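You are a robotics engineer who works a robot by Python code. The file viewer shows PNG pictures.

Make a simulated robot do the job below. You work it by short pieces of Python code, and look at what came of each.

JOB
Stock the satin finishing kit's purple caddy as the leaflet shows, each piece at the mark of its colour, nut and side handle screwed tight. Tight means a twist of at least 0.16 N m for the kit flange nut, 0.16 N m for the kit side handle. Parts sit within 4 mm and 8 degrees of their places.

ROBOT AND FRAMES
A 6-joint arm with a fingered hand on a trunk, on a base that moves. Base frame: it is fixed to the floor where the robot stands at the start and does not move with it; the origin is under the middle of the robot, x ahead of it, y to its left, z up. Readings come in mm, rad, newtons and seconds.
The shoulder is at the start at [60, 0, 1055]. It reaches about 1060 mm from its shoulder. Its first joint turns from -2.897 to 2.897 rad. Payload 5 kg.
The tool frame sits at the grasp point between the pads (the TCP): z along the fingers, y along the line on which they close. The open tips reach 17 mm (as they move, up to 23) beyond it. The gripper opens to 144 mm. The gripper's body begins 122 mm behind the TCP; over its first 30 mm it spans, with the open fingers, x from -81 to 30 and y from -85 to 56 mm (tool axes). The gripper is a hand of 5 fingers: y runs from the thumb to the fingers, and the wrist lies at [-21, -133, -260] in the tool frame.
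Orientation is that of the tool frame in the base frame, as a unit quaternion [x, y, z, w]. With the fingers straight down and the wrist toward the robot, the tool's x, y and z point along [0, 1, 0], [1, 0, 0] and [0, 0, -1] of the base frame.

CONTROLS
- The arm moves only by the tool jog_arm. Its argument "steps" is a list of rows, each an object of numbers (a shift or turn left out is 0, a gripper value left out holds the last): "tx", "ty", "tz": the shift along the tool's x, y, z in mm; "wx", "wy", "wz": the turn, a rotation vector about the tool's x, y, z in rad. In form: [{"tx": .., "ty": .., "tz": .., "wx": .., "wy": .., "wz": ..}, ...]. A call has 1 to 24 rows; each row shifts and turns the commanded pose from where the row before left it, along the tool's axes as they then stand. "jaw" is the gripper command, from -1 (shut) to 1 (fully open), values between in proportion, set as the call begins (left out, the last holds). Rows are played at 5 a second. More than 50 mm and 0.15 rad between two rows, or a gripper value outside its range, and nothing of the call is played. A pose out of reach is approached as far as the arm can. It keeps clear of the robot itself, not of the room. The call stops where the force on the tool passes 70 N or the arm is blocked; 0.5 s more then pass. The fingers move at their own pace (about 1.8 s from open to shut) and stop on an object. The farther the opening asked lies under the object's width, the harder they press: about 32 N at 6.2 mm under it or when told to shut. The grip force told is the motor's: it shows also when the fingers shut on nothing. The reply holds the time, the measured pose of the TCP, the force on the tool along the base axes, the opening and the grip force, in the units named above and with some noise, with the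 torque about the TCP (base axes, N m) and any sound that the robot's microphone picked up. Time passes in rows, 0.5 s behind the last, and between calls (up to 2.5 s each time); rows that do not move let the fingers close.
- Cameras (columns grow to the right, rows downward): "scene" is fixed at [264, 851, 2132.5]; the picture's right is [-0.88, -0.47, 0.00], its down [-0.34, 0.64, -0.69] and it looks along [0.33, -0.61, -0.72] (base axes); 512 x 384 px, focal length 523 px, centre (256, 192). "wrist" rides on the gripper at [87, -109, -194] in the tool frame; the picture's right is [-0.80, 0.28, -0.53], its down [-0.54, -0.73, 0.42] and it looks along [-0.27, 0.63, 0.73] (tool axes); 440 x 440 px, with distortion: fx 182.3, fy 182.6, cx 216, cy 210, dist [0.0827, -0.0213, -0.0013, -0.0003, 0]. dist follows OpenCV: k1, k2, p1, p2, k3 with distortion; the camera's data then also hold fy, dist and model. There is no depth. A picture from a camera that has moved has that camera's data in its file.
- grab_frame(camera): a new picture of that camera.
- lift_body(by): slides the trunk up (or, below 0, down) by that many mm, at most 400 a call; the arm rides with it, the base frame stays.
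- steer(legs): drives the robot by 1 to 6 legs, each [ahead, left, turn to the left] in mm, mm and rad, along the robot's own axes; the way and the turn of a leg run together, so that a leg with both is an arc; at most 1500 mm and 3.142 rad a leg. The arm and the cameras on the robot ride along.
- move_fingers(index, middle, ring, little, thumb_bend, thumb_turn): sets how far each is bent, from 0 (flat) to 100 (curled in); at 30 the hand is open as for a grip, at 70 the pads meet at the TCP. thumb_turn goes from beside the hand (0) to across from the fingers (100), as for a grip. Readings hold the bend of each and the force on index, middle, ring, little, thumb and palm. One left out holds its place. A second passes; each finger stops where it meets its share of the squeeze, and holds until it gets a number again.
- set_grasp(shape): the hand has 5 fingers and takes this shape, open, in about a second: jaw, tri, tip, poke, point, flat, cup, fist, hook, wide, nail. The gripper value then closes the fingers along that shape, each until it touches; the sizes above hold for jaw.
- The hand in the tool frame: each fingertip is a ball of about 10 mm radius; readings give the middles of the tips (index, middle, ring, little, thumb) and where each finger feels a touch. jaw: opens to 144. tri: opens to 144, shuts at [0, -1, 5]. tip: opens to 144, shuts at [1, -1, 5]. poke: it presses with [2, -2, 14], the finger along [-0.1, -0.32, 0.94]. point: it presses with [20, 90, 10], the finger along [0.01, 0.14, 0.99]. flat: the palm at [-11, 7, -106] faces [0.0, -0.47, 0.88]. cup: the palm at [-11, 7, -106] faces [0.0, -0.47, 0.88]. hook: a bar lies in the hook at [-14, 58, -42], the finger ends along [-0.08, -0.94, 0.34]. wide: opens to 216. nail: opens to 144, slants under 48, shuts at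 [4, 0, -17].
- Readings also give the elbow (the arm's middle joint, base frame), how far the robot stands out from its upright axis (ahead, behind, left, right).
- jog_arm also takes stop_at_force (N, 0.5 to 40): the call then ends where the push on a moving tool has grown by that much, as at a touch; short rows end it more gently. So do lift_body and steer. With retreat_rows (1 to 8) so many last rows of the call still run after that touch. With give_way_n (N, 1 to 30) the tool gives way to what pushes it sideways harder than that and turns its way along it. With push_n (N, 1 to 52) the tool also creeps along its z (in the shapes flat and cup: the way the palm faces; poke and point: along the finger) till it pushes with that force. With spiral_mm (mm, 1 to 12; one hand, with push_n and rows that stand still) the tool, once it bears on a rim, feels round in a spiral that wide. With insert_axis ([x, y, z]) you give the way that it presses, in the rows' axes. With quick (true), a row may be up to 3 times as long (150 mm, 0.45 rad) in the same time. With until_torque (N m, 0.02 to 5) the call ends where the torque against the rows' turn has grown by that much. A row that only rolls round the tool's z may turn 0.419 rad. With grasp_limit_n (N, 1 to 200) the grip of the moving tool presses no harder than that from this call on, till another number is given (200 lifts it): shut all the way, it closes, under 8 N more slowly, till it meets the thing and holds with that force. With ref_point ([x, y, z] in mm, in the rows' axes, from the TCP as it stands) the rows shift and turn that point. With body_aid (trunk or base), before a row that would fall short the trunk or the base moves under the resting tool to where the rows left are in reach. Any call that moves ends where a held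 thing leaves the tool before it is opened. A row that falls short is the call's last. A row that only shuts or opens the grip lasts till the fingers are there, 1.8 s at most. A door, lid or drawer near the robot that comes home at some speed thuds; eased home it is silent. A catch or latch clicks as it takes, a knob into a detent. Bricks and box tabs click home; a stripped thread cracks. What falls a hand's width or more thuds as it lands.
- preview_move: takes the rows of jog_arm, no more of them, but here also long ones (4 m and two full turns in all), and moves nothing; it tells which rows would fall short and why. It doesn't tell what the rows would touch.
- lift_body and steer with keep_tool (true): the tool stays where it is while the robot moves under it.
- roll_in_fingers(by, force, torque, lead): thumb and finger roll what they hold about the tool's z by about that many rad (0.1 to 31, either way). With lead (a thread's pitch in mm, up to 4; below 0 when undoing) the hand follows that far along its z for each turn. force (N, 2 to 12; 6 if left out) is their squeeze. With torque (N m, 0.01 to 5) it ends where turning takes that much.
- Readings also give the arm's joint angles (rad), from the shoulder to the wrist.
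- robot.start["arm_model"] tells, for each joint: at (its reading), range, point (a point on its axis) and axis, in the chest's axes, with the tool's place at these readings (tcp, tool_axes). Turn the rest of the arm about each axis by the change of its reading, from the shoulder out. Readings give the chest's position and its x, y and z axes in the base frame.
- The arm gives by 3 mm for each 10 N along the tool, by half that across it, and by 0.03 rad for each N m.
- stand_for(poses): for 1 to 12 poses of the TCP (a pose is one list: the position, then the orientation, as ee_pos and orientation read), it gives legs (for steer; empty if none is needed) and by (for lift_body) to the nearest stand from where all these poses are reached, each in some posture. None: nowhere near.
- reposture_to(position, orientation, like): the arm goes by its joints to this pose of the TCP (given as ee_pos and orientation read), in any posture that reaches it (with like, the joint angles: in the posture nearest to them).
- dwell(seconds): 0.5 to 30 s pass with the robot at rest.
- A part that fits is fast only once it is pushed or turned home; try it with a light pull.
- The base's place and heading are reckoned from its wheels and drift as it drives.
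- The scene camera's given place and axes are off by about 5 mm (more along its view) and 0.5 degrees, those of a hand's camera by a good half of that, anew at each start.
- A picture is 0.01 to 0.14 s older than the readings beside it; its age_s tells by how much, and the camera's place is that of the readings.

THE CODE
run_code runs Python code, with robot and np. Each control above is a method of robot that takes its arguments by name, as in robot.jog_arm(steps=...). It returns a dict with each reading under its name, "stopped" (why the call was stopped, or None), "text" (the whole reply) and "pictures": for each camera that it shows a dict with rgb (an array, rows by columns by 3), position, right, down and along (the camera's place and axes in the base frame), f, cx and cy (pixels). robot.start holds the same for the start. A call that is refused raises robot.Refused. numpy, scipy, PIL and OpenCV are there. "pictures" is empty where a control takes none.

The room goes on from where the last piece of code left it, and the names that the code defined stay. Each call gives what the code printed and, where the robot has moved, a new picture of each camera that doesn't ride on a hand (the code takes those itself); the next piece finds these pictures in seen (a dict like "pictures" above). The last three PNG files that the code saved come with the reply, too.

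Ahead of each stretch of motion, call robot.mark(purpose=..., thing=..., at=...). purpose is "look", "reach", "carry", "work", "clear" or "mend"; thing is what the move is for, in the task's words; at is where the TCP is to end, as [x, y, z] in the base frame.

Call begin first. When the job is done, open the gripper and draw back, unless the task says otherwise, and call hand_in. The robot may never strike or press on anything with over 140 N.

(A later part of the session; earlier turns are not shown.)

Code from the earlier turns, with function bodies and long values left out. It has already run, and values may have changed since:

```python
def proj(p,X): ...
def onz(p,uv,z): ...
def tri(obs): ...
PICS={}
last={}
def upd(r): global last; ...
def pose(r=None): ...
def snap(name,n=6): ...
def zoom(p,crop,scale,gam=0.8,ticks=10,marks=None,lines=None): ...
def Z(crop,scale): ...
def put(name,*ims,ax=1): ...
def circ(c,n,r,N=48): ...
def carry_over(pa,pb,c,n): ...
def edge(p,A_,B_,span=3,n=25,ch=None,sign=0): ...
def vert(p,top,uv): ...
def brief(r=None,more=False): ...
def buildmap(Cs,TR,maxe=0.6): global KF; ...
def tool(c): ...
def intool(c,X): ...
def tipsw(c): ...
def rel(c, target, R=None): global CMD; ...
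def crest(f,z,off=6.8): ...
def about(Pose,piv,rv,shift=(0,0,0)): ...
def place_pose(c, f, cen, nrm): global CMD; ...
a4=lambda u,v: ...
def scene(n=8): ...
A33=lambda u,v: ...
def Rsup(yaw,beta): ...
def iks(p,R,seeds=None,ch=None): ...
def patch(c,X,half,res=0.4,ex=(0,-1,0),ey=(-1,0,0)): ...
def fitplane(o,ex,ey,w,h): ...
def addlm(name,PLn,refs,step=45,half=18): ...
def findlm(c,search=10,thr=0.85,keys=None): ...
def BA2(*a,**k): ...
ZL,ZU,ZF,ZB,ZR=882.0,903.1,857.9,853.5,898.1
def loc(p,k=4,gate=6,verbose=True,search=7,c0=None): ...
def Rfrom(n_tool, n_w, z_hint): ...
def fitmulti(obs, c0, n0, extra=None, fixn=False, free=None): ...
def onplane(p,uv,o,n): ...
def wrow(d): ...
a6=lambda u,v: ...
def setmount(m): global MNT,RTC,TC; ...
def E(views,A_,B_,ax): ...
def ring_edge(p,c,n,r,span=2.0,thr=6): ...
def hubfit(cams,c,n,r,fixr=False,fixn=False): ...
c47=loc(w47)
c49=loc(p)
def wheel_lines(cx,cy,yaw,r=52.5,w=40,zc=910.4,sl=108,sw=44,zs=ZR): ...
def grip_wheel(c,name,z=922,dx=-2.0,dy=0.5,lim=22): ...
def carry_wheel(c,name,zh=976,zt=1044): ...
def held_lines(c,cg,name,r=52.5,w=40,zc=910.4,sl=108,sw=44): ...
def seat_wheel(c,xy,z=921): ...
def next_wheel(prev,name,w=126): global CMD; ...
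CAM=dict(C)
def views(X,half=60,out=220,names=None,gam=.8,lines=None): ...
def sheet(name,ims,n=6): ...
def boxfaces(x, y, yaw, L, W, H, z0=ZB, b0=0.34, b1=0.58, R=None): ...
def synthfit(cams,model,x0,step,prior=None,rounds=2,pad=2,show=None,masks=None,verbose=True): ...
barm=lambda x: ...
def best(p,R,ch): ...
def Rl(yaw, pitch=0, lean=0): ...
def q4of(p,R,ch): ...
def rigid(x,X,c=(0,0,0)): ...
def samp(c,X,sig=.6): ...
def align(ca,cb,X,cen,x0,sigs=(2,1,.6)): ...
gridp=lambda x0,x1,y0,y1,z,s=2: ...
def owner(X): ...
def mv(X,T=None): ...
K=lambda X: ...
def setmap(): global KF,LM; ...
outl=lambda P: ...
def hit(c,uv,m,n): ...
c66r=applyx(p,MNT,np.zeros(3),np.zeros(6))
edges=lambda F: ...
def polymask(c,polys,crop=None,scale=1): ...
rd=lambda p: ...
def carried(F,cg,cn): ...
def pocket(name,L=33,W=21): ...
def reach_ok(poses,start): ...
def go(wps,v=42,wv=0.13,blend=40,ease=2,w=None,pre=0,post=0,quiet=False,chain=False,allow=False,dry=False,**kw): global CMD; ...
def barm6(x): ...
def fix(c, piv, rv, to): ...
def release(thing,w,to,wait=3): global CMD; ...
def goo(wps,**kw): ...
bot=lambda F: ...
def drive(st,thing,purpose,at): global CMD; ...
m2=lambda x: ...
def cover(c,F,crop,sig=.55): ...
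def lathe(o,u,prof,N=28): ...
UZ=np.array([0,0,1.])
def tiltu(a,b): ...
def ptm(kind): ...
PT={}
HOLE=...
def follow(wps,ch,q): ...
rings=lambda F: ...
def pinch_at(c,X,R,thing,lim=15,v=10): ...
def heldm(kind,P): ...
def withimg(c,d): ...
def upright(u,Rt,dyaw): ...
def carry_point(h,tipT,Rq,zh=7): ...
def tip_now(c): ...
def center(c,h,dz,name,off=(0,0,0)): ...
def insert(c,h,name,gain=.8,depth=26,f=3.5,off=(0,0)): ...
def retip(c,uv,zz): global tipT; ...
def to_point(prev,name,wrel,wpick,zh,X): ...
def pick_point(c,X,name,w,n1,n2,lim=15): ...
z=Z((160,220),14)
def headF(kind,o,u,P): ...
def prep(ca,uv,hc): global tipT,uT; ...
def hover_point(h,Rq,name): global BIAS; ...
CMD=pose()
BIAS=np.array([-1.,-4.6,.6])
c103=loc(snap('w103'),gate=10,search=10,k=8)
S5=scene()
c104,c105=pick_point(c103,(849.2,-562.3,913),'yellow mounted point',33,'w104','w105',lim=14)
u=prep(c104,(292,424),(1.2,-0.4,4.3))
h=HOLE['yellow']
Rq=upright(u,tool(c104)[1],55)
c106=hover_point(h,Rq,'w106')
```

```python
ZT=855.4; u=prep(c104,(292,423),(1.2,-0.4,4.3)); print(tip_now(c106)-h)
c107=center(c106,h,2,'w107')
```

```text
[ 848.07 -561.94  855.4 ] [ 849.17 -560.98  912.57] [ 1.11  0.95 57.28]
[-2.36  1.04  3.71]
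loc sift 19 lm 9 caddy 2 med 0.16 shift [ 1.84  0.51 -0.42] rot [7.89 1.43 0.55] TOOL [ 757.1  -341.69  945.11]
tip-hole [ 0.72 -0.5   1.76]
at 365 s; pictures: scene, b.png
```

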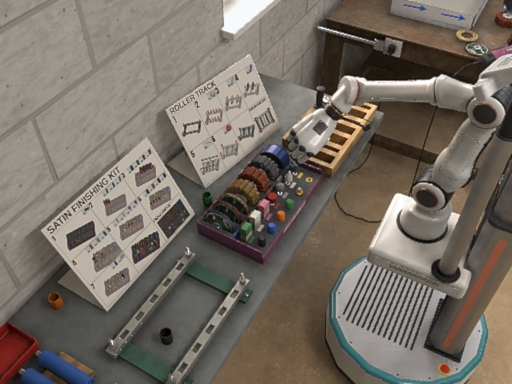

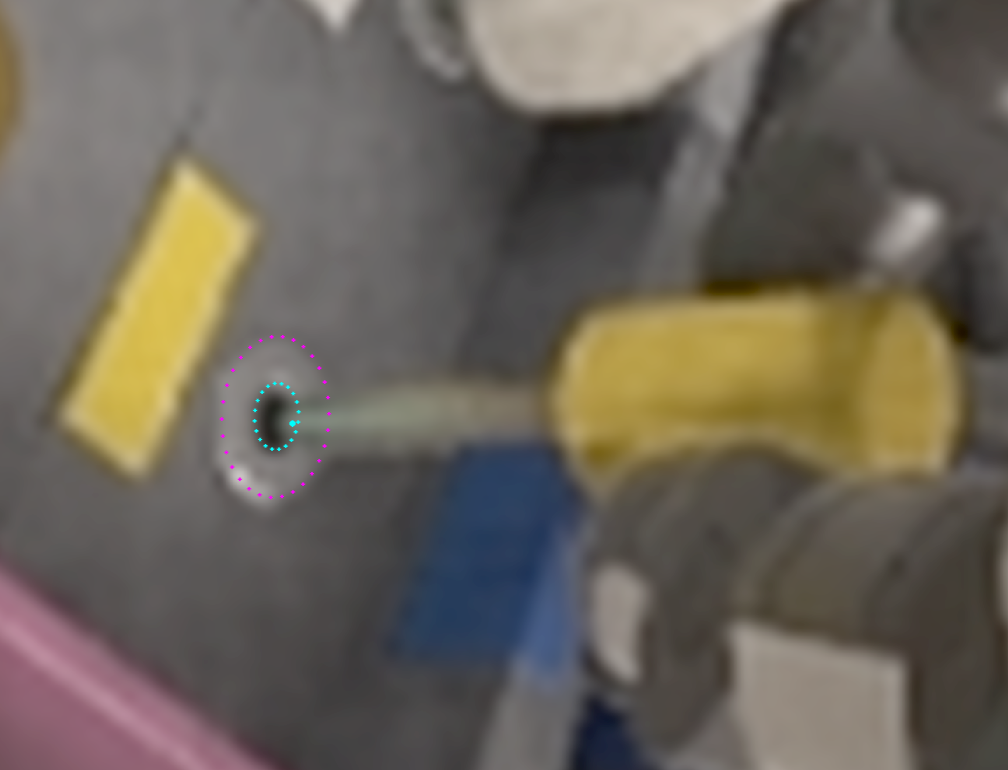

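```python
hh=onz(c107,z(272,418),881.8); print(hh-h)
d=hh-tip_now(c107); P=CMD; dx=np.r_[d[:2]*.85,0]; print(dx)
go([(P[0]+dx,P[1])],v=4,ease=0,chain=True,quiet=True)
go([(P[0]+dx+[0,0,d[2]-26],P[1])],v=4,ease=1,chain=True,stop_at_force=4.5)
c108=loc(snap('w108'),gate=10,search=10,k=8); tn=tip_now(c108); print('tip-hole',tn-h)
put('b.png',zoom(c108,(160,220,232,275),14,gam=.65,lines=[circ(h,UZ,8,30)],marks=[tn]))
```

```text
[-0.46 -0.5   0.  ]
[-1.01  0.    0.  ]
t 367.4 p [ 755.5 -346.4  918.3] yaw 84.9 z [27.4 -1. ] F [0.2, 0.4, -0.7] M [-0.01, -0.03, 0.01] w 12.6 gf 14.1 ff [12.4, 0.0, 0.0, 0.0, 12.5, 0.0] STOP: 
    {'touch': [[2.2, 9.8, 5.1], None, None, None, [1.7, -9.5, 4.1]]}
loc sift 18 lm 6 caddy 2 med 0.07 shift [ 0.83  3.66 -2.72] rot [-0.11  7.49 -0.84] TOOL [ 757.82 -340.37  916.4 ]
tip-hole [  1.77   0.7  -26.94]
at 367 s; pictures: scene, b.png
```

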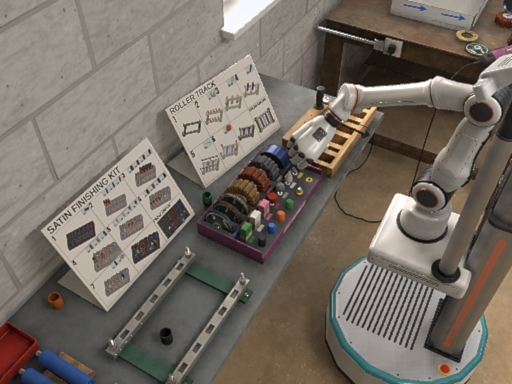

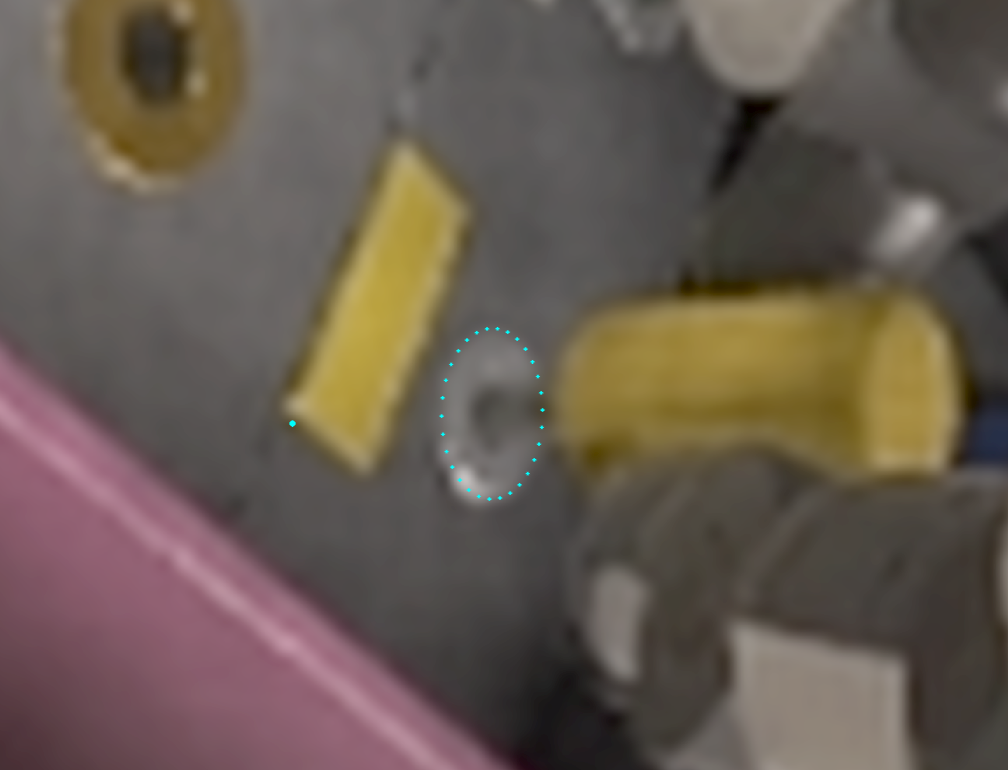

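```python
for k in PICS:
    if k not in CAM and ('c'+k[1:]) in globals() and isinstance(globals()['c'+k[1:]],dict) and 'rgb' in globals()['c'+k[1:]]: CAM[k]=globals()['c'+k[1:]]
CAM['w66']=c66r; CAM.pop('w62',None); CAM['S']=scene()
def slv(x,u=UZ,z0=ZB):
    o=np.array([x[0],x[1],z0]); ro,ri,H=x[2:5]
    return [(lathe(o,u,[(ro,0),(ro,H)]),None,'o'),(lathe(o,u,[(ro,H)]),None,'t'),(lathe(o,u,[(ri,H)]),None,'i')]
xs=synthfit([CAM[k] for k in('w29','w37','w41','w47','w48','w22')],slv,[961,-113,16,13,38],[.3,.3,.2,.2,.3],rounds=2,show='a.png')
SL={}
SL['blue']=synthfit([CAM[k] for k in('w66','w68')],slv,[1075,-672,*xs[2:]],[.4,.4,0,0,0],rounds=3,show='b.png')
SL['green']=synthfit([CAM[k] for k in('w64','w69','w78','S')],slv,[971,-113,*xs[2:]],[.4,.4,0,0,0],rounds=3)
SL['black']=synthfit([CAM[k] for k in('w71','w73','w77','S')],slv,[796,365,*xs[2:]],[.4,.4,0,0,0],rounds=3)
SL['orange']=synthfit([CAM[k] for k in('w78','S')],slv,[1128,421,*xs[2:]],[.4,.4,0,0,0],rounds=3)
put('c.png',zoom(c47,(0,320,260,440),5))
```

```text
[ 962.71 -110.92   16.16   13.3    34.34] rms 9.5
[1081.01 -680.9    16.16   13.3    34.34] rms 9.6
[ 967.84 -109.05   16.16   13.3    34.34] rms 12.3
[799.61 365.13  16.16  13.3   34.34] rms 11.3
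[1130.45  419.56   16.16   13.3    34.34] rms 12.3
at 367 s; pictures: a.png, b.png, c.png
```

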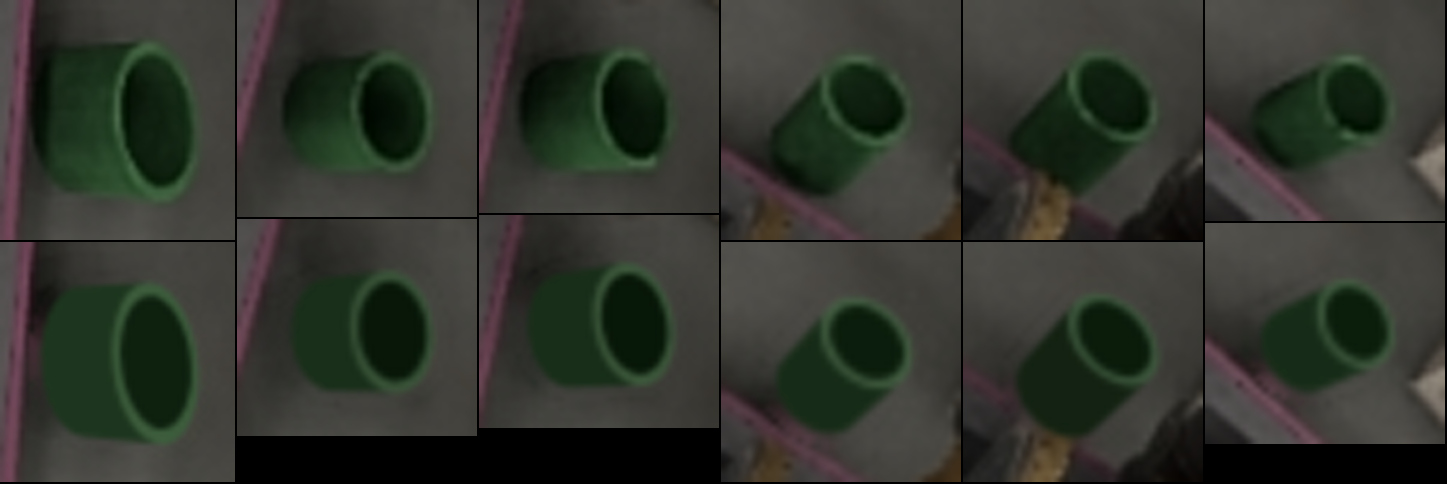

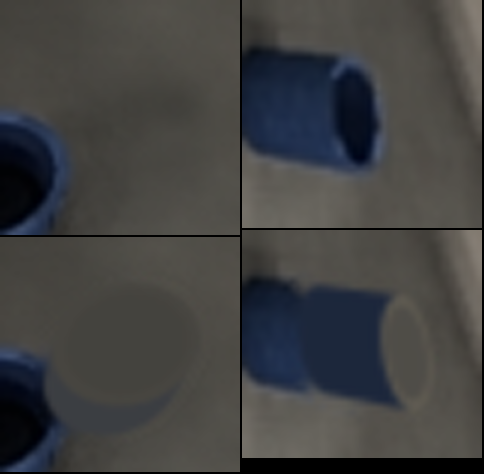

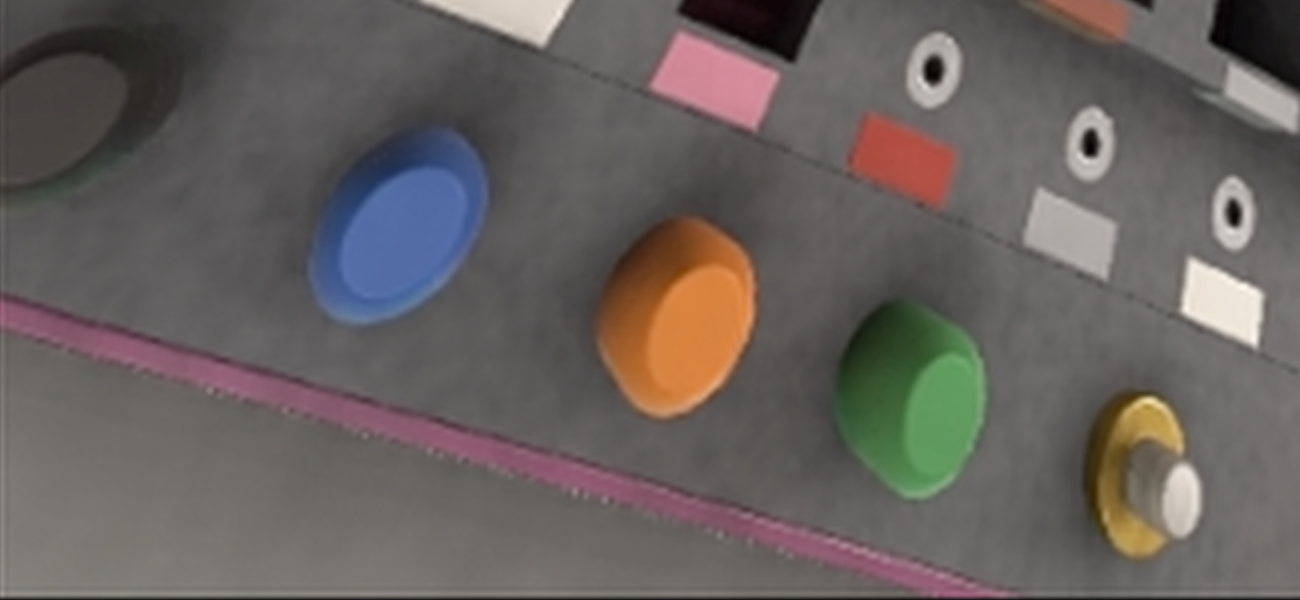

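```python
slv2=lambda x:slv([x[0],x[1],x[2],x[3],x[4]-x[5]],z0=x[5])
xs=synthfit([CAM[k] for k in('w37','w41','w47','w22','w25','w42','w30')],slv2,[961,-112,16,13.3,891,853.5],[.3,.3,.2,.2,.3,.5],rounds=2,show='a.png')
print('blue top',onz(c66r,(160/2,522/2),xs[4]),tri([(c66r,np.array([160,522])/2),(c49,Z((190,120),10)(237,152))]))
def pegm(x):
    o=np.array([x[0],x[1],ZL]); return [(lathe(o,UZ,[(x[2],0),(x[2],x[4]-ZL-x[5]),(x[3],x[4]-ZL)]),None,'s'),(lathe(o,UZ,[(x[3],x[4]-ZL)]),None,'t')]
PEG={}
for k,xy,nm in (('blue',(696.2,-74),('w47','w51','w23','w37','w8')),('orange',(695.4,-132.4),('w47','w51','w55','w37','w8')),('green',(694.2,-190.6),('w47','w51','w55','w8','w53'))):
    cs=[CAM[n] for n in nm if 10<proj(CAM[n],[*xy,895]).min() and proj(CAM[n],[*xy,895]).max()<430]
    PEG[k]=synthfit(cs,pegm,[*xy,12.5,9,908.4,5],[.3,.3,.2,.2,.3,.6],rounds=2,show='b.png' if k=='orange' else None)
```

```text
[ 962.63 -110.93   15.94   13.31  887.89  845.74] rms 10.6
blue top [1052.27 -666.96  887.89] (array([1052.38, -665.74,  888.67]), [1.3, 0.5])
[696.39 -74.77  11.85  10.09 911.75  20.66] rms 16.9
[ 695.21 -132.83   12.52    9.79  911.36    6.61] rms 16.3
[ 693.76 -191.26   12.08    9.88  910.68   34.68] rms 10.1
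at 367 s; pictures: a.png, b.png
```

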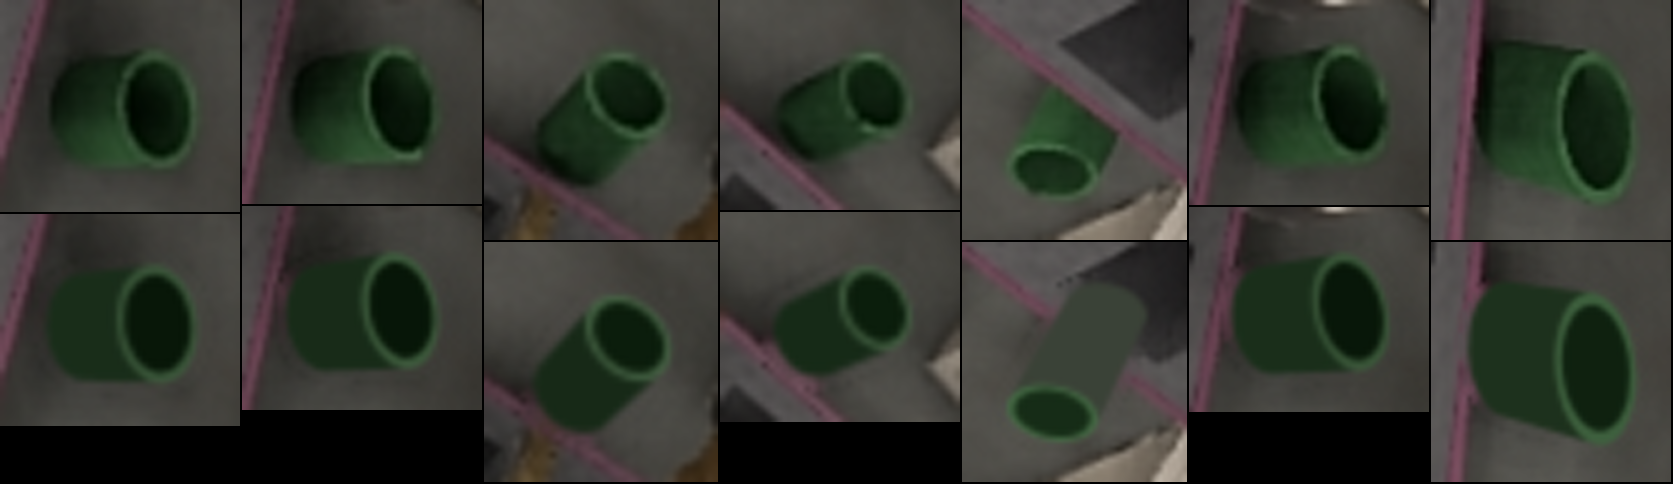

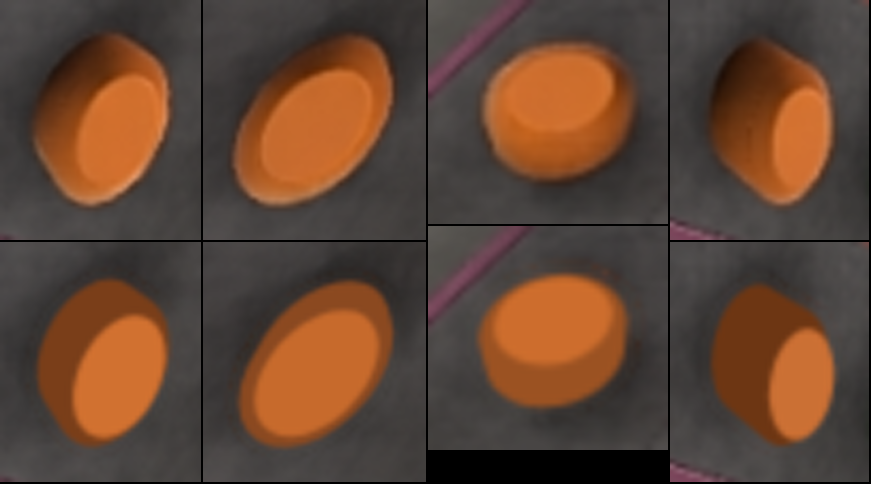

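```python
ZB=850.5
SL['blue']=np.array([1052.3,-666,16,13.3,37.5])
PEG={'black':K((697.6,-16.3,ZL)),'blue':K((696.3,-74.5,ZL)),'orange':K((695.2,-132.7,ZL)),'green':K((693.9,-191,ZL))}
slv=lambda x,u=UZ,z0=850.5:[(lathe((x[0],x[1],z0),u,[(x[2],0),(x[2],x[4])]),None,'o'),(lathe((x[0],x[1],z0),u,[(x[2],x[4])]),None,'t'),(lathe((x[0],x[1],z0),u,[(x[3],x[4])]),None,'i')]
P0=release('yellow mounted point',25,pose()[0]+[0,0,75])
RSB=Rl(8,0,8); tg=np.array([1052.3,-666,925])+BIAS
robot.mark(purpose='reach',thing='blue sleeve',at=[1052,-670,925])
goo([(P0[0]+[-5,0,70],P0[1]),((790,-470,1005),Rl(45,0,20)),((890,-675,1005),RSB),(tg+[-10,0,35],RSB),(tg,RSB)],blend=40)
c109=loc(snap('w109'),gate=8,search=8,k=8); c109r=rd(PICS['w109']); print(pose()[0]-tool(c109)[0],tool(c109r)[0])
put('a.png',zoom(c109,(0,0,440,440),2))
put('b.png',zoom(c109r,(160,210,260,310),9,lines=rings(slv(SL['blue']))))
S5=scene(); put('c.png',zoom(S5,(230,160,320,250),9))
```

```text
t 373.6 p [1049.9 -672.   926. ] yaw 8.1 z [ 1.2 -8. ] F [0.4, -0.4, 1.6] M [0.0, -0.01, -0.03] w 23.6 gf 0.1 ff [0.0, 0.0, 0.0, 0.0, 0.0, 0.1] STOP: 
loc sift 45 lm 9 caddy 0 med 0.58 shift [ 2.3   3.96 -0.71] rot [ 4.62 -3.15  0.59] TOOL [1052.05 -665.96  925.71]
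[-2.15 -6.04  0.29] [1049.22 -671.1   926.7 ]
at 374 s; pictures: scene, a.png, b.png, c.png
```

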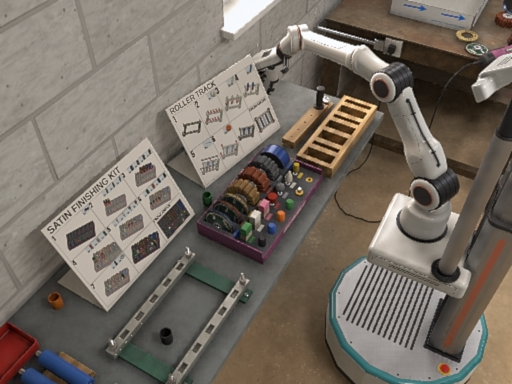

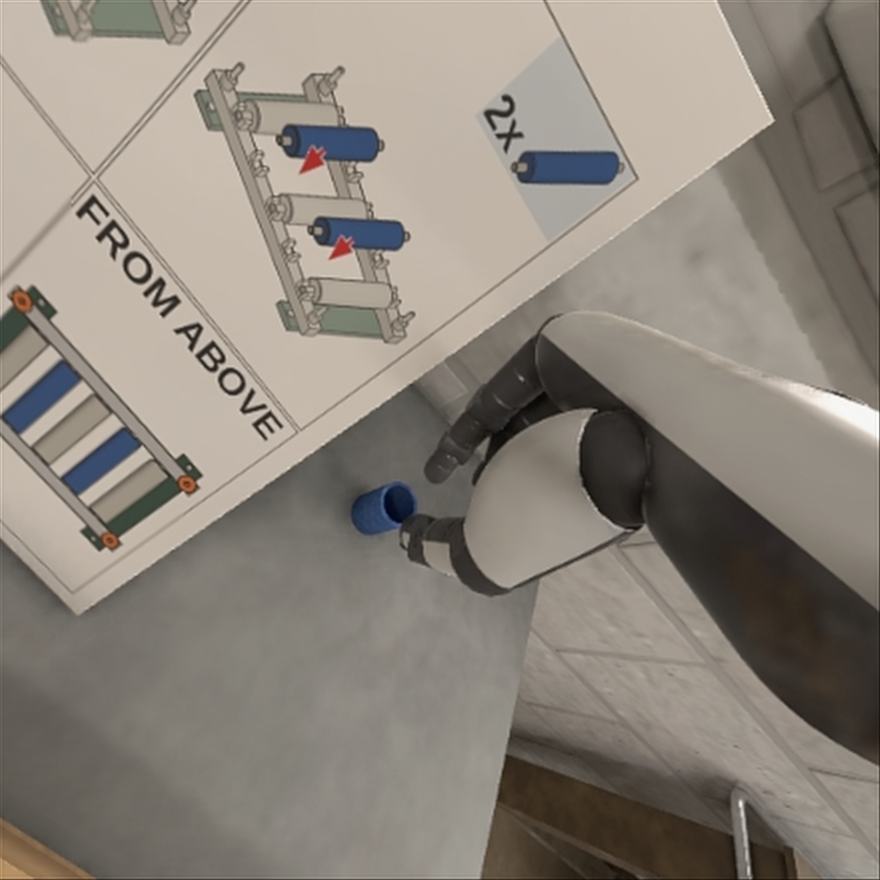

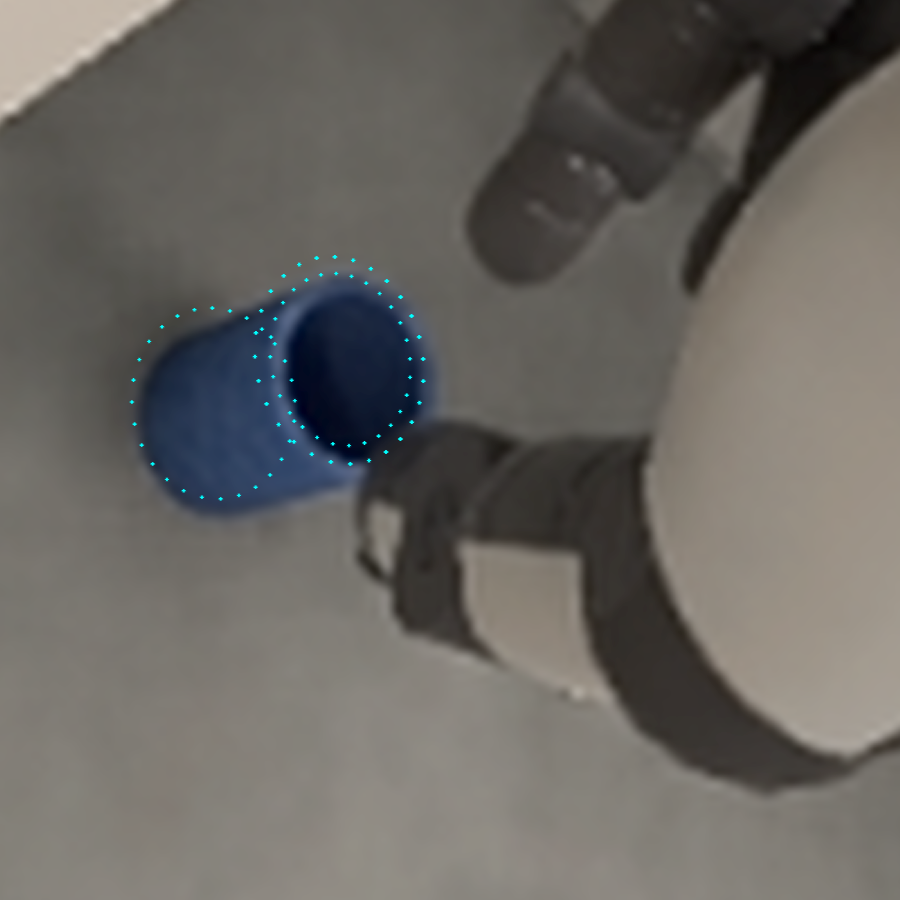

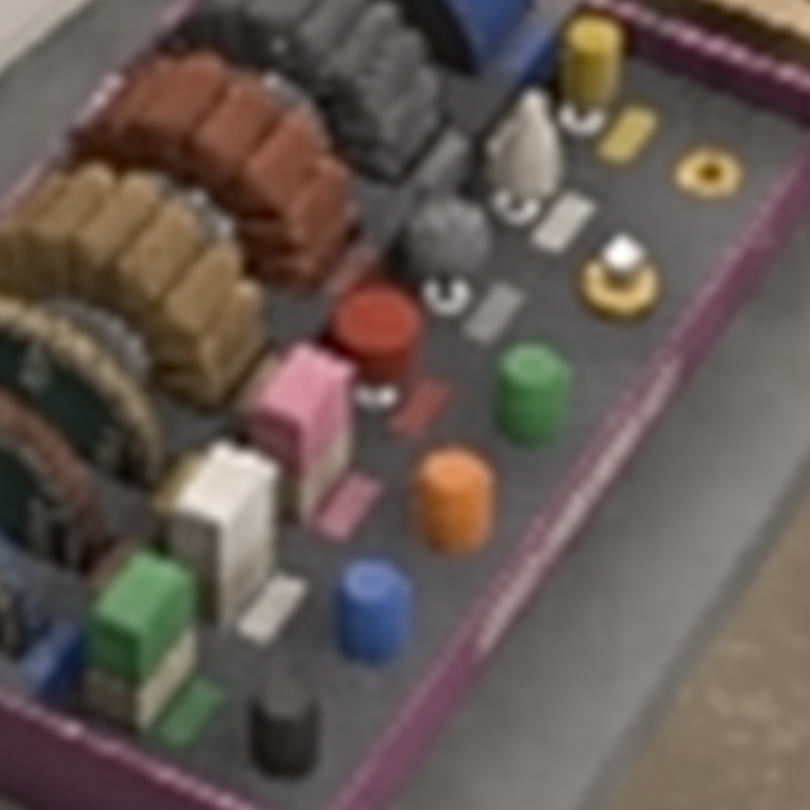

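```python
def fit_sleeve(c,xy,polys,z0=851.):
    mk=polymask(c,polys,(160,210),9)
    return synthfit([c],lambda x:slv(x,z0=z0),[xy[0],xy[1],16,13.3,37.5],[.3,.3,0,0,0],rounds=3,masks=[mk],show='a.png')
x=fit_sleeve(c109r,(1050.3,-669),[[(345,500),(375,440),(430,410),(500,420),(650,420),(650,700),(345,700)]])
zz=Z((160,210),9); print(onz(c109r,zz(357,377),888.5))
PC=np.array([0.7,-1.2,4.8])
def grip_sleeve(c,X,R,name,lim=10):
    robot.mark(purpose='reach',thing=name,at=[round(float(a)) for a in X])
    T=rel(c,np.array(X)-R@PC,R)
    go([T],v=10,ease=2,w=47,chain=True,stop_at_force=4,quiet=True)
    if last['stopped']: brief(); raise RuntimeError('stop')
    upd(robot.jog_arm(steps=[{'tx':0.}],jaw=-1,grasp_limit_n=lim)); brief()
    assert 25<last['grip_width']<35
if np.linalg.norm(x[:2]-onz(c109r,zz(357,377),888.5)[:2])<1.5:
    grip_sleeve(c109r,(x[0],x[1],879),RSB,'blue sleeve')
    c110=rd(snap('w110')); print(tool(c110)[0])
    put('b.png',zoom(c110,(160,210,260,310),9,lines=rings(slv(x,z0=851))))
```

```text
[1051.06 -669.31   16.     13.3    37.5 ] rms 8.6
[1051.24 -669.69  888.5 ]
t 378.3 p [1051.5 -670.2  884. ] yaw 8.1 z [ 1.2 -8. ] F [0.2, 0.7, 0.9] M [-0.03, 0.0, -0.01] w 30.0 gf 10.0 ff [8.2, 0.0, 0.0, 0.0, 8.1, 0.1] STOP: 
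    {'mean force': [0.1, 0.03, 0.27], 'touch': [[-0.3, 15.8, 5.2], None, None, None, [0.4, -15.3, 4.3]]}
[1050.89 -668.19  885.48]
at 378 s; pictures: scene, a.png, b.png
```

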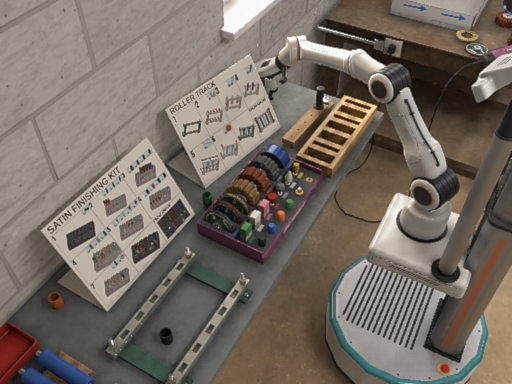

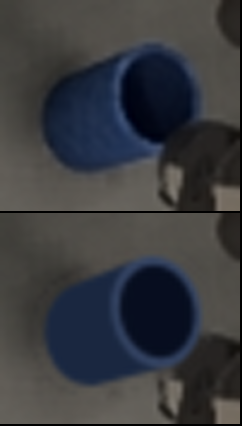

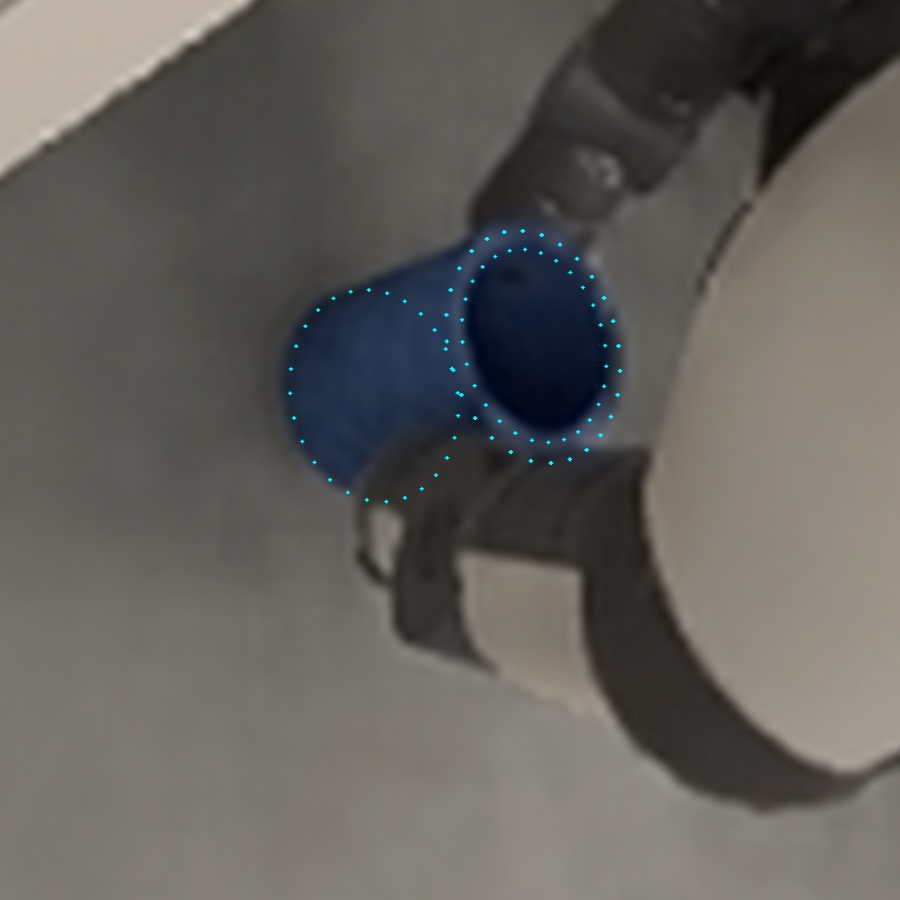

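```python
def slv6(x):
    u=tiltu(x[3],x[4]); o=np.array(x[:3]); return [(lathe(o,u,[(16,0),(16,37.5)]),None,'o'),(lathe(o,u,[(16,37.5)]),None,'t'),(lathe(o,u,[(13.3,37.5)]),None,'i')]
THUMB=[[(345,510),(375,455),(440,420),(490,440),(520,458),(600,455),(650,440),(650,700),(345,700)]]
def pegl(k): return circ(PEG[k]+[0,0,29.5],UZ,9.3,24)
def look_sleeve(k,name,drop,fit=True):
    c=loc(snap(name),gate=10,search=10,k=8); pt=tool(c)[0]; print(pose()[0]-pt)
    x0=np.r_[(pt+tool(c)[1]@PC)[:2],pt[2]-drop,0,0]
    x=synthfit([c],slv6,x0,[.3,.3,0,.6,.6],rounds=3,masks=[polymask(c,THUMB,(160,210),9)],show='a.png') if fit else x0
    print('bottom-peg',x[:2]-PEG[k][:2])
    put('b.png',zoom(c,(150,210,250,310),9,gam=.65,lines=rings(slv6(x))+[pegl(k)])); return c,x
pg_=PEG['blue']; RSQ=Rl(45,0,8)
robot.mark(purpose='carry',thing='blue sleeve',at=[round(pg_[0]),round(pg_[1]),916])
BIAS=np.array([-0.8,-4.3,.5])
tg=np.r_[pg_[:2],953]-RSQ@PC*[1,1,0]+BIAS; P=CMD[0]
go([(P+[-5,-5,70],RSB),((890,-675,1012),RSB),((800,-400,1018),Rl(30,0,8)),((745,-120,1005),RSQ),(tg+[0,0,25],RSQ),(tg,RSQ)],chain=True,blend=40,post=1)
c111,x=look_sleeve('blue','w111',34.2)
```

```text
t 384.1 p [711.3 -80.1 952.2] yaw 44.8 z [ 5.8 -6. ] F [0.2, -0.2, -0.2] M [-0.02, 0.01, 0.0] w 29.9 gf 10.2 ff [7.8, 0.0, 0.1, 0.1, 7.7, 0.0] STOP: 
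    {'touch': [[0.5, 15.7, 4.6], None, None, None, [0.5, -15.2, 3.3]]}
loc sift 67 lm 15 caddy 0 med 0.15 shift [0.9  1.38 0.06] rot [ 3.37 -1.49 -0.34] TOOL [712.17 -75.73 952.35]
[-0.87 -4.37 -0.15]
[713.54 -75.86 918.15   0.1    1.11] rms 8.2
bottom-peg [1.49 0.48]
at 384 s; pictures: scene, a.png, b.png
```

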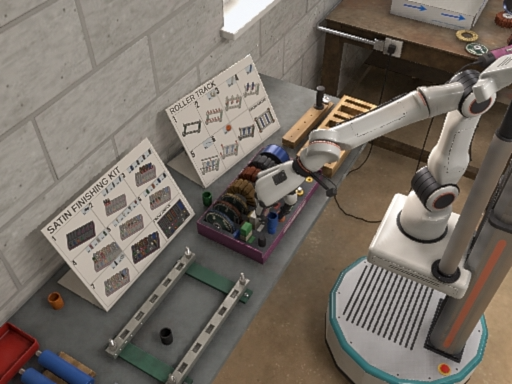

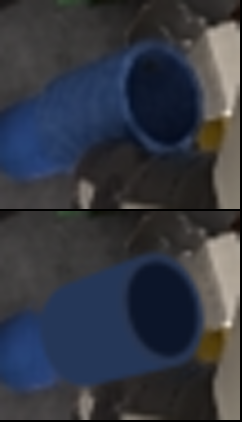

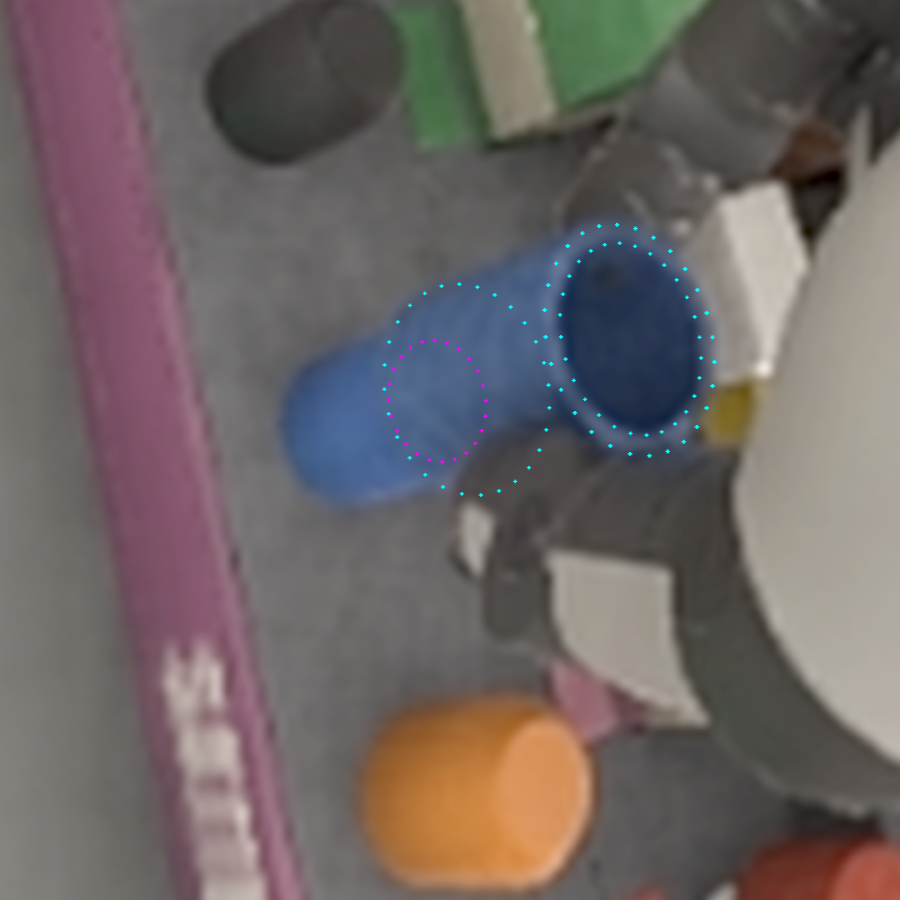

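```python
put('a.png',zoom(c111,(150,200,250,320),8,gam=.65,lines=[np.vstack([circ(PEG[k],UZ,12.8,30) for k in PEG]),np.vstack([pegl(k) for k in PEG])]))
def seat_sleeve(c,x,k,name,gain=.9,f=5):
    b=x[:3]; to=b[:2]+(PEG[k][:2]-b[:2])*gain; rv=(-x[3],-x[4],0)
    T1=fix(c,b,rv,np.r_[to,914.5]); T2=fix(c,b,rv,np.r_[to,880])
    go([T1],v=5,wv=.03,ease=0,chain=True,quiet=True)
    go([T2],v=5,ease=1,chain=True,stop_at_force=f)
    c2=loc(snap(name),gate=10,search=10,k=8); bn=tool(c2)[0]+tool(c2)[1]@intool(c,b); print('bottom',bn-PEG[k])
    put('b.png',zoom(c2,(150,210,250,310),9,gam=.65,lines=[circ(PEG[k],UZ,16,30)])); return c2
c112=seat_sleeve(c111,x,'blue','w112',gain=.75)
```

```text
t 386.9 p [709.4 -80.7 919. ] yaw 45.0 z [ 7.1 -6. ] F [2.1, -0.1, 0.9] M [0.03, -0.04, 0.0] w 30.3 gf 10.8 ff [8.9, 0.0, 0.1, 0.0, 7.9, 0.1] STOP: stopped in row 8: the force on the tool changed by as much as was asked; the commanded pos
    {'touch': [[-0.4, 16.9, 4.1], None, None, None, [-0.4, -14.1, 3.4]]}
loc sift 72 lm 18 caddy 0 med 0.15 shift [ 0.87  0.92 -0.31] rot [ 0.49 -0.26 -2.08] TOOL [711.57 -76.51 916.47]
bottom [ 1.58 -0.29  0.3 ]
at 387 s; pictures: scene, a.png, b.png
```

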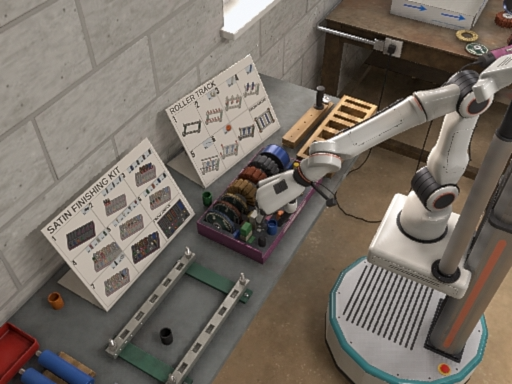

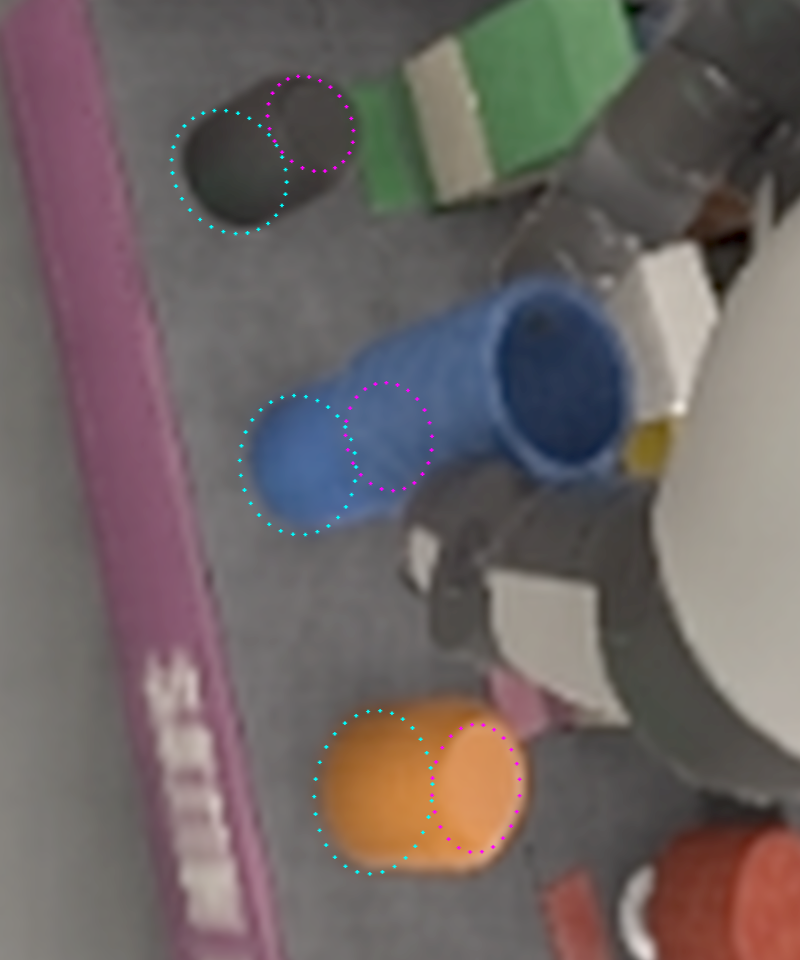

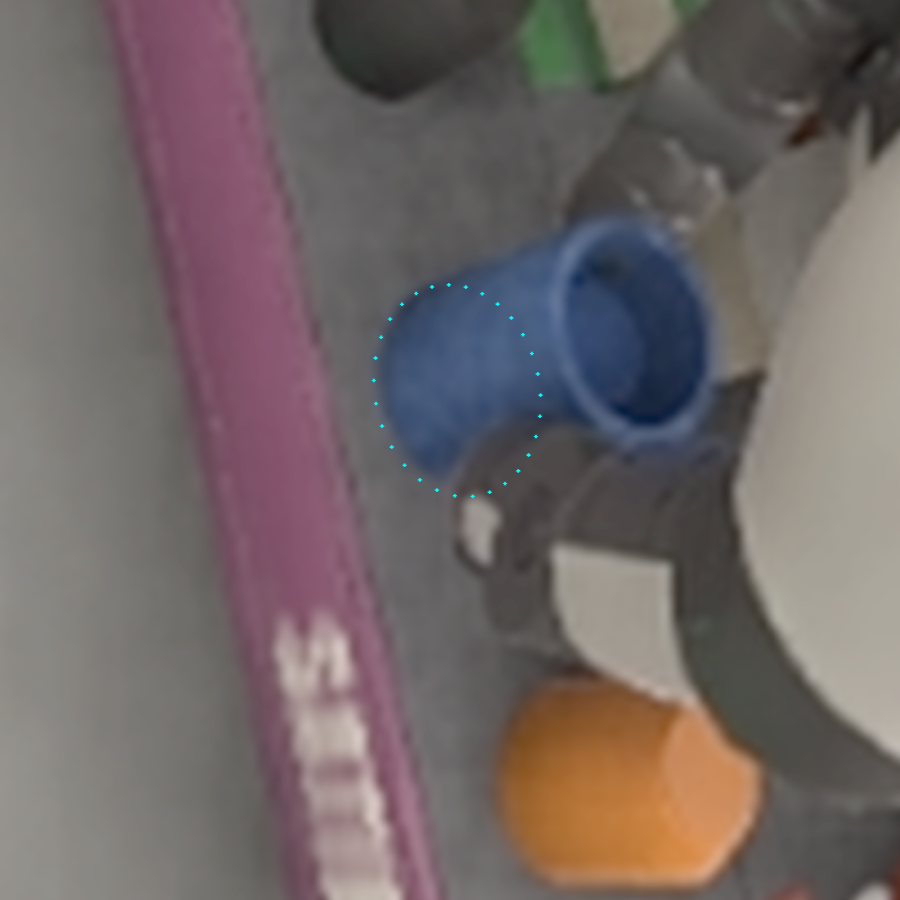

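```python
for k in PEG: PEG[k]=PEG[k]+[0.7,0,0]
P0=release('blue sleeve',43,pose()[0]+[0,0,80])
tg=np.array([967.8,-109,927])-RSQ@PC*[1,1,0]+BIAS
robot.mark(purpose='reach',thing='green sleeve',at=[968,-112,927])
goo([(P0[0]+[0,0,85],P0[1]),(tg+[0,0,75],RSQ),(tg,RSQ)],blend=30)
c113=loc(snap('w113'),gate=8,search=8,k=8); print(pose()[0]-tool(c113)[0])
put('a.png',zoom(c113,(0,0,440,440),2))
put('b.png',zoom(c113,(160,210,260,310),9,gam=.65,lines=rings(slv([967.8,-109,16,13.3,37.5]))))
```

```text
t 392.4 p [ 966.1 -111.8  923.6] yaw 44.9 z [ 5.6 -5.6] F [0.9, 0.7, -0.6] M [0.03, 0.01, 0.02] w 45.5 gf 0.1 ff [0.0, 0.0, 0.1, 0.0, 0.1, 0.0] STOP: 
loc sift 285 lm 27 caddy 0 med 0.29 shift [ 0.76  3.08 -1.55] rot [ 1.47 -0.13 -2.15] TOOL [ 967.49 -107.17  923.05]
[-1.39 -4.63  0.55]
at 392 s; pictures: scene, a.png, b.png
```

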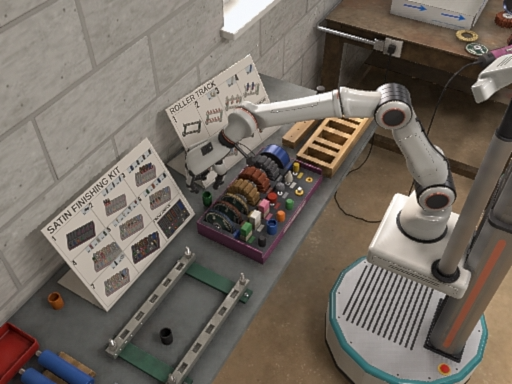

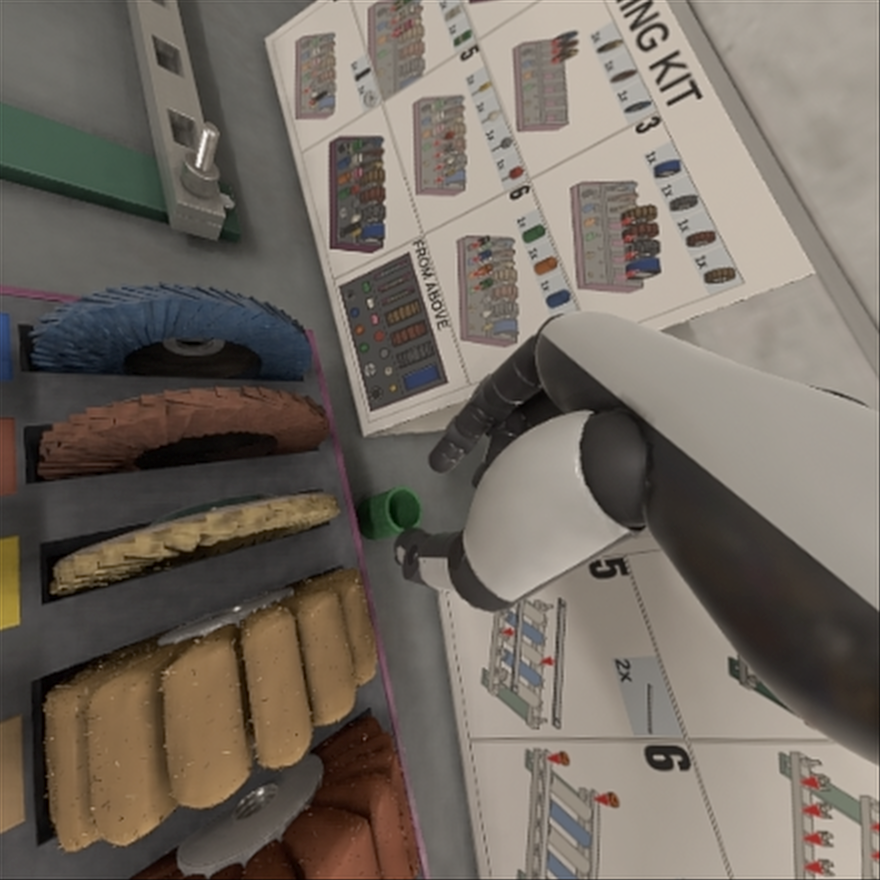

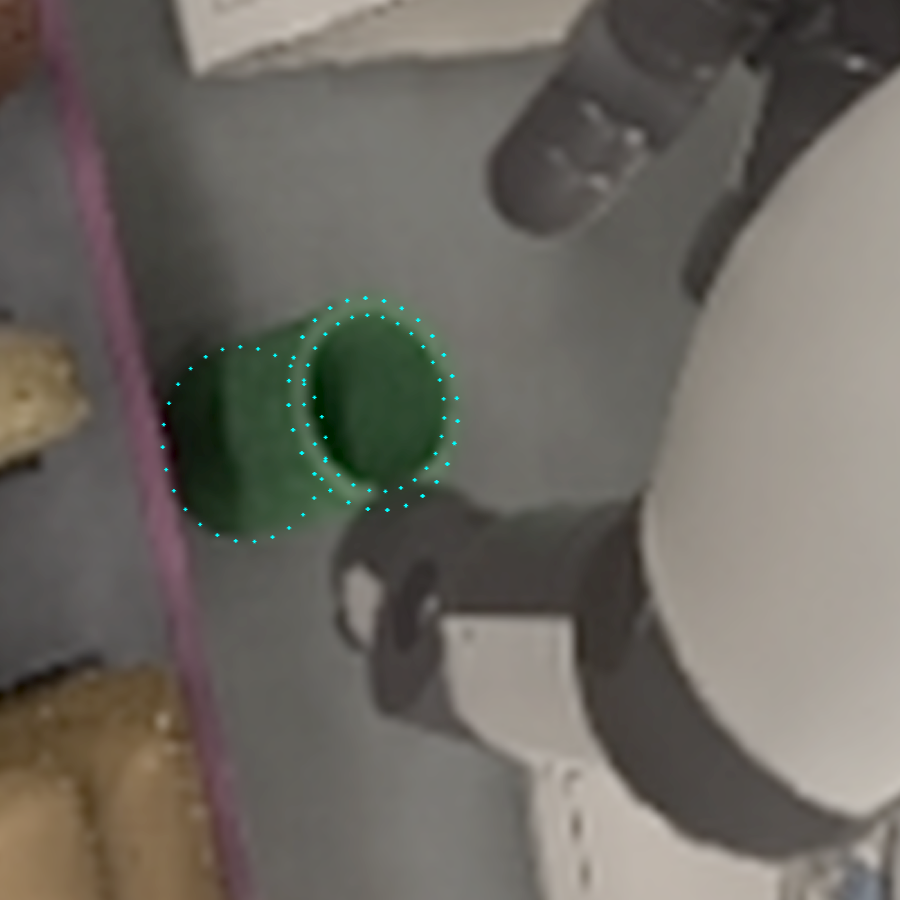

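```python
grip_sleeve(c113,(968.1,-108.8,878.5),RSQ,'green sleeve')
c114=loc(snap('w114'),gate=8,search=8,k=8); drop=tool(c114)[0][2]-ZB; print(drop)
pg_=PEG['green']
robot.mark(purpose='carry',thing='green sleeve',at=[round(pg_[0]),round(pg_[1]),916])
tg=rel(c114,np.r_[pg_[:2],953]-RSQ@PC*[1,1,0],RSQ); P=CMD[0]
go([(P+[0,0,135],CMD[1]),(tg[0]+[20,0,62],tg[1]),tg],chain=True,blend=35,post=1)
c115,x=look_sleeve('green','w115',drop)
```

```text
t 396.3 p [ 969.1 -113.4  883. ] yaw 44.9 z [ 5.6 -5.6] F [0.7, 0.4, 0.0] M [-0.02, 0.02, 0.01] w 26.7 gf 10.0 ff [8.7, 0.0, 0.0, 0.1, 8.7, 0.0] STOP: 
    {'mean force': [0.21, 0.22, -0.02], 'touch': [[1.4, 12.9, 5.9], None, None, None, [-0.3, -17.8, 3.9]]}
loc sift 269 lm 28 caddy 0 med 0.45 shift [ 1.23  3.03 -1.43] rot [ 1.67  1.52 -1.62] TOOL [ 968.77 -107.88  883.26]
32.762746957288755
t 400.1 p [ 710.6 -196.9  954. ] yaw 44.9 z [ 5.4 -5.8] F [0.2, 0.6, -0.6] M [0.02, 0.02, 0.01] w 26.4 gf 10.2 ff [8.8, 0.1, 0.0, 0.1, 8.8, 0.0] STOP: 
    {'touch': [[1.5, 14.0, 6.1], None, None, None, [0.3, -16.9, 4.6]]}
loc sift 148 lm 36 caddy 2 med 0.18 shift [ 1.84  1.25 -2.07] rot [ 2.73 -0.34 -2.43] TOOL [ 711.58 -193.47  954.32]
[-0.98 -3.43 -0.32]
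[ 710.18 -194.59  921.56    0.73   -0.13] rms 7.8
bottom-peg [ 1.25 -1.79]
at 400 s; pictures: scene, a.png, b.png
```

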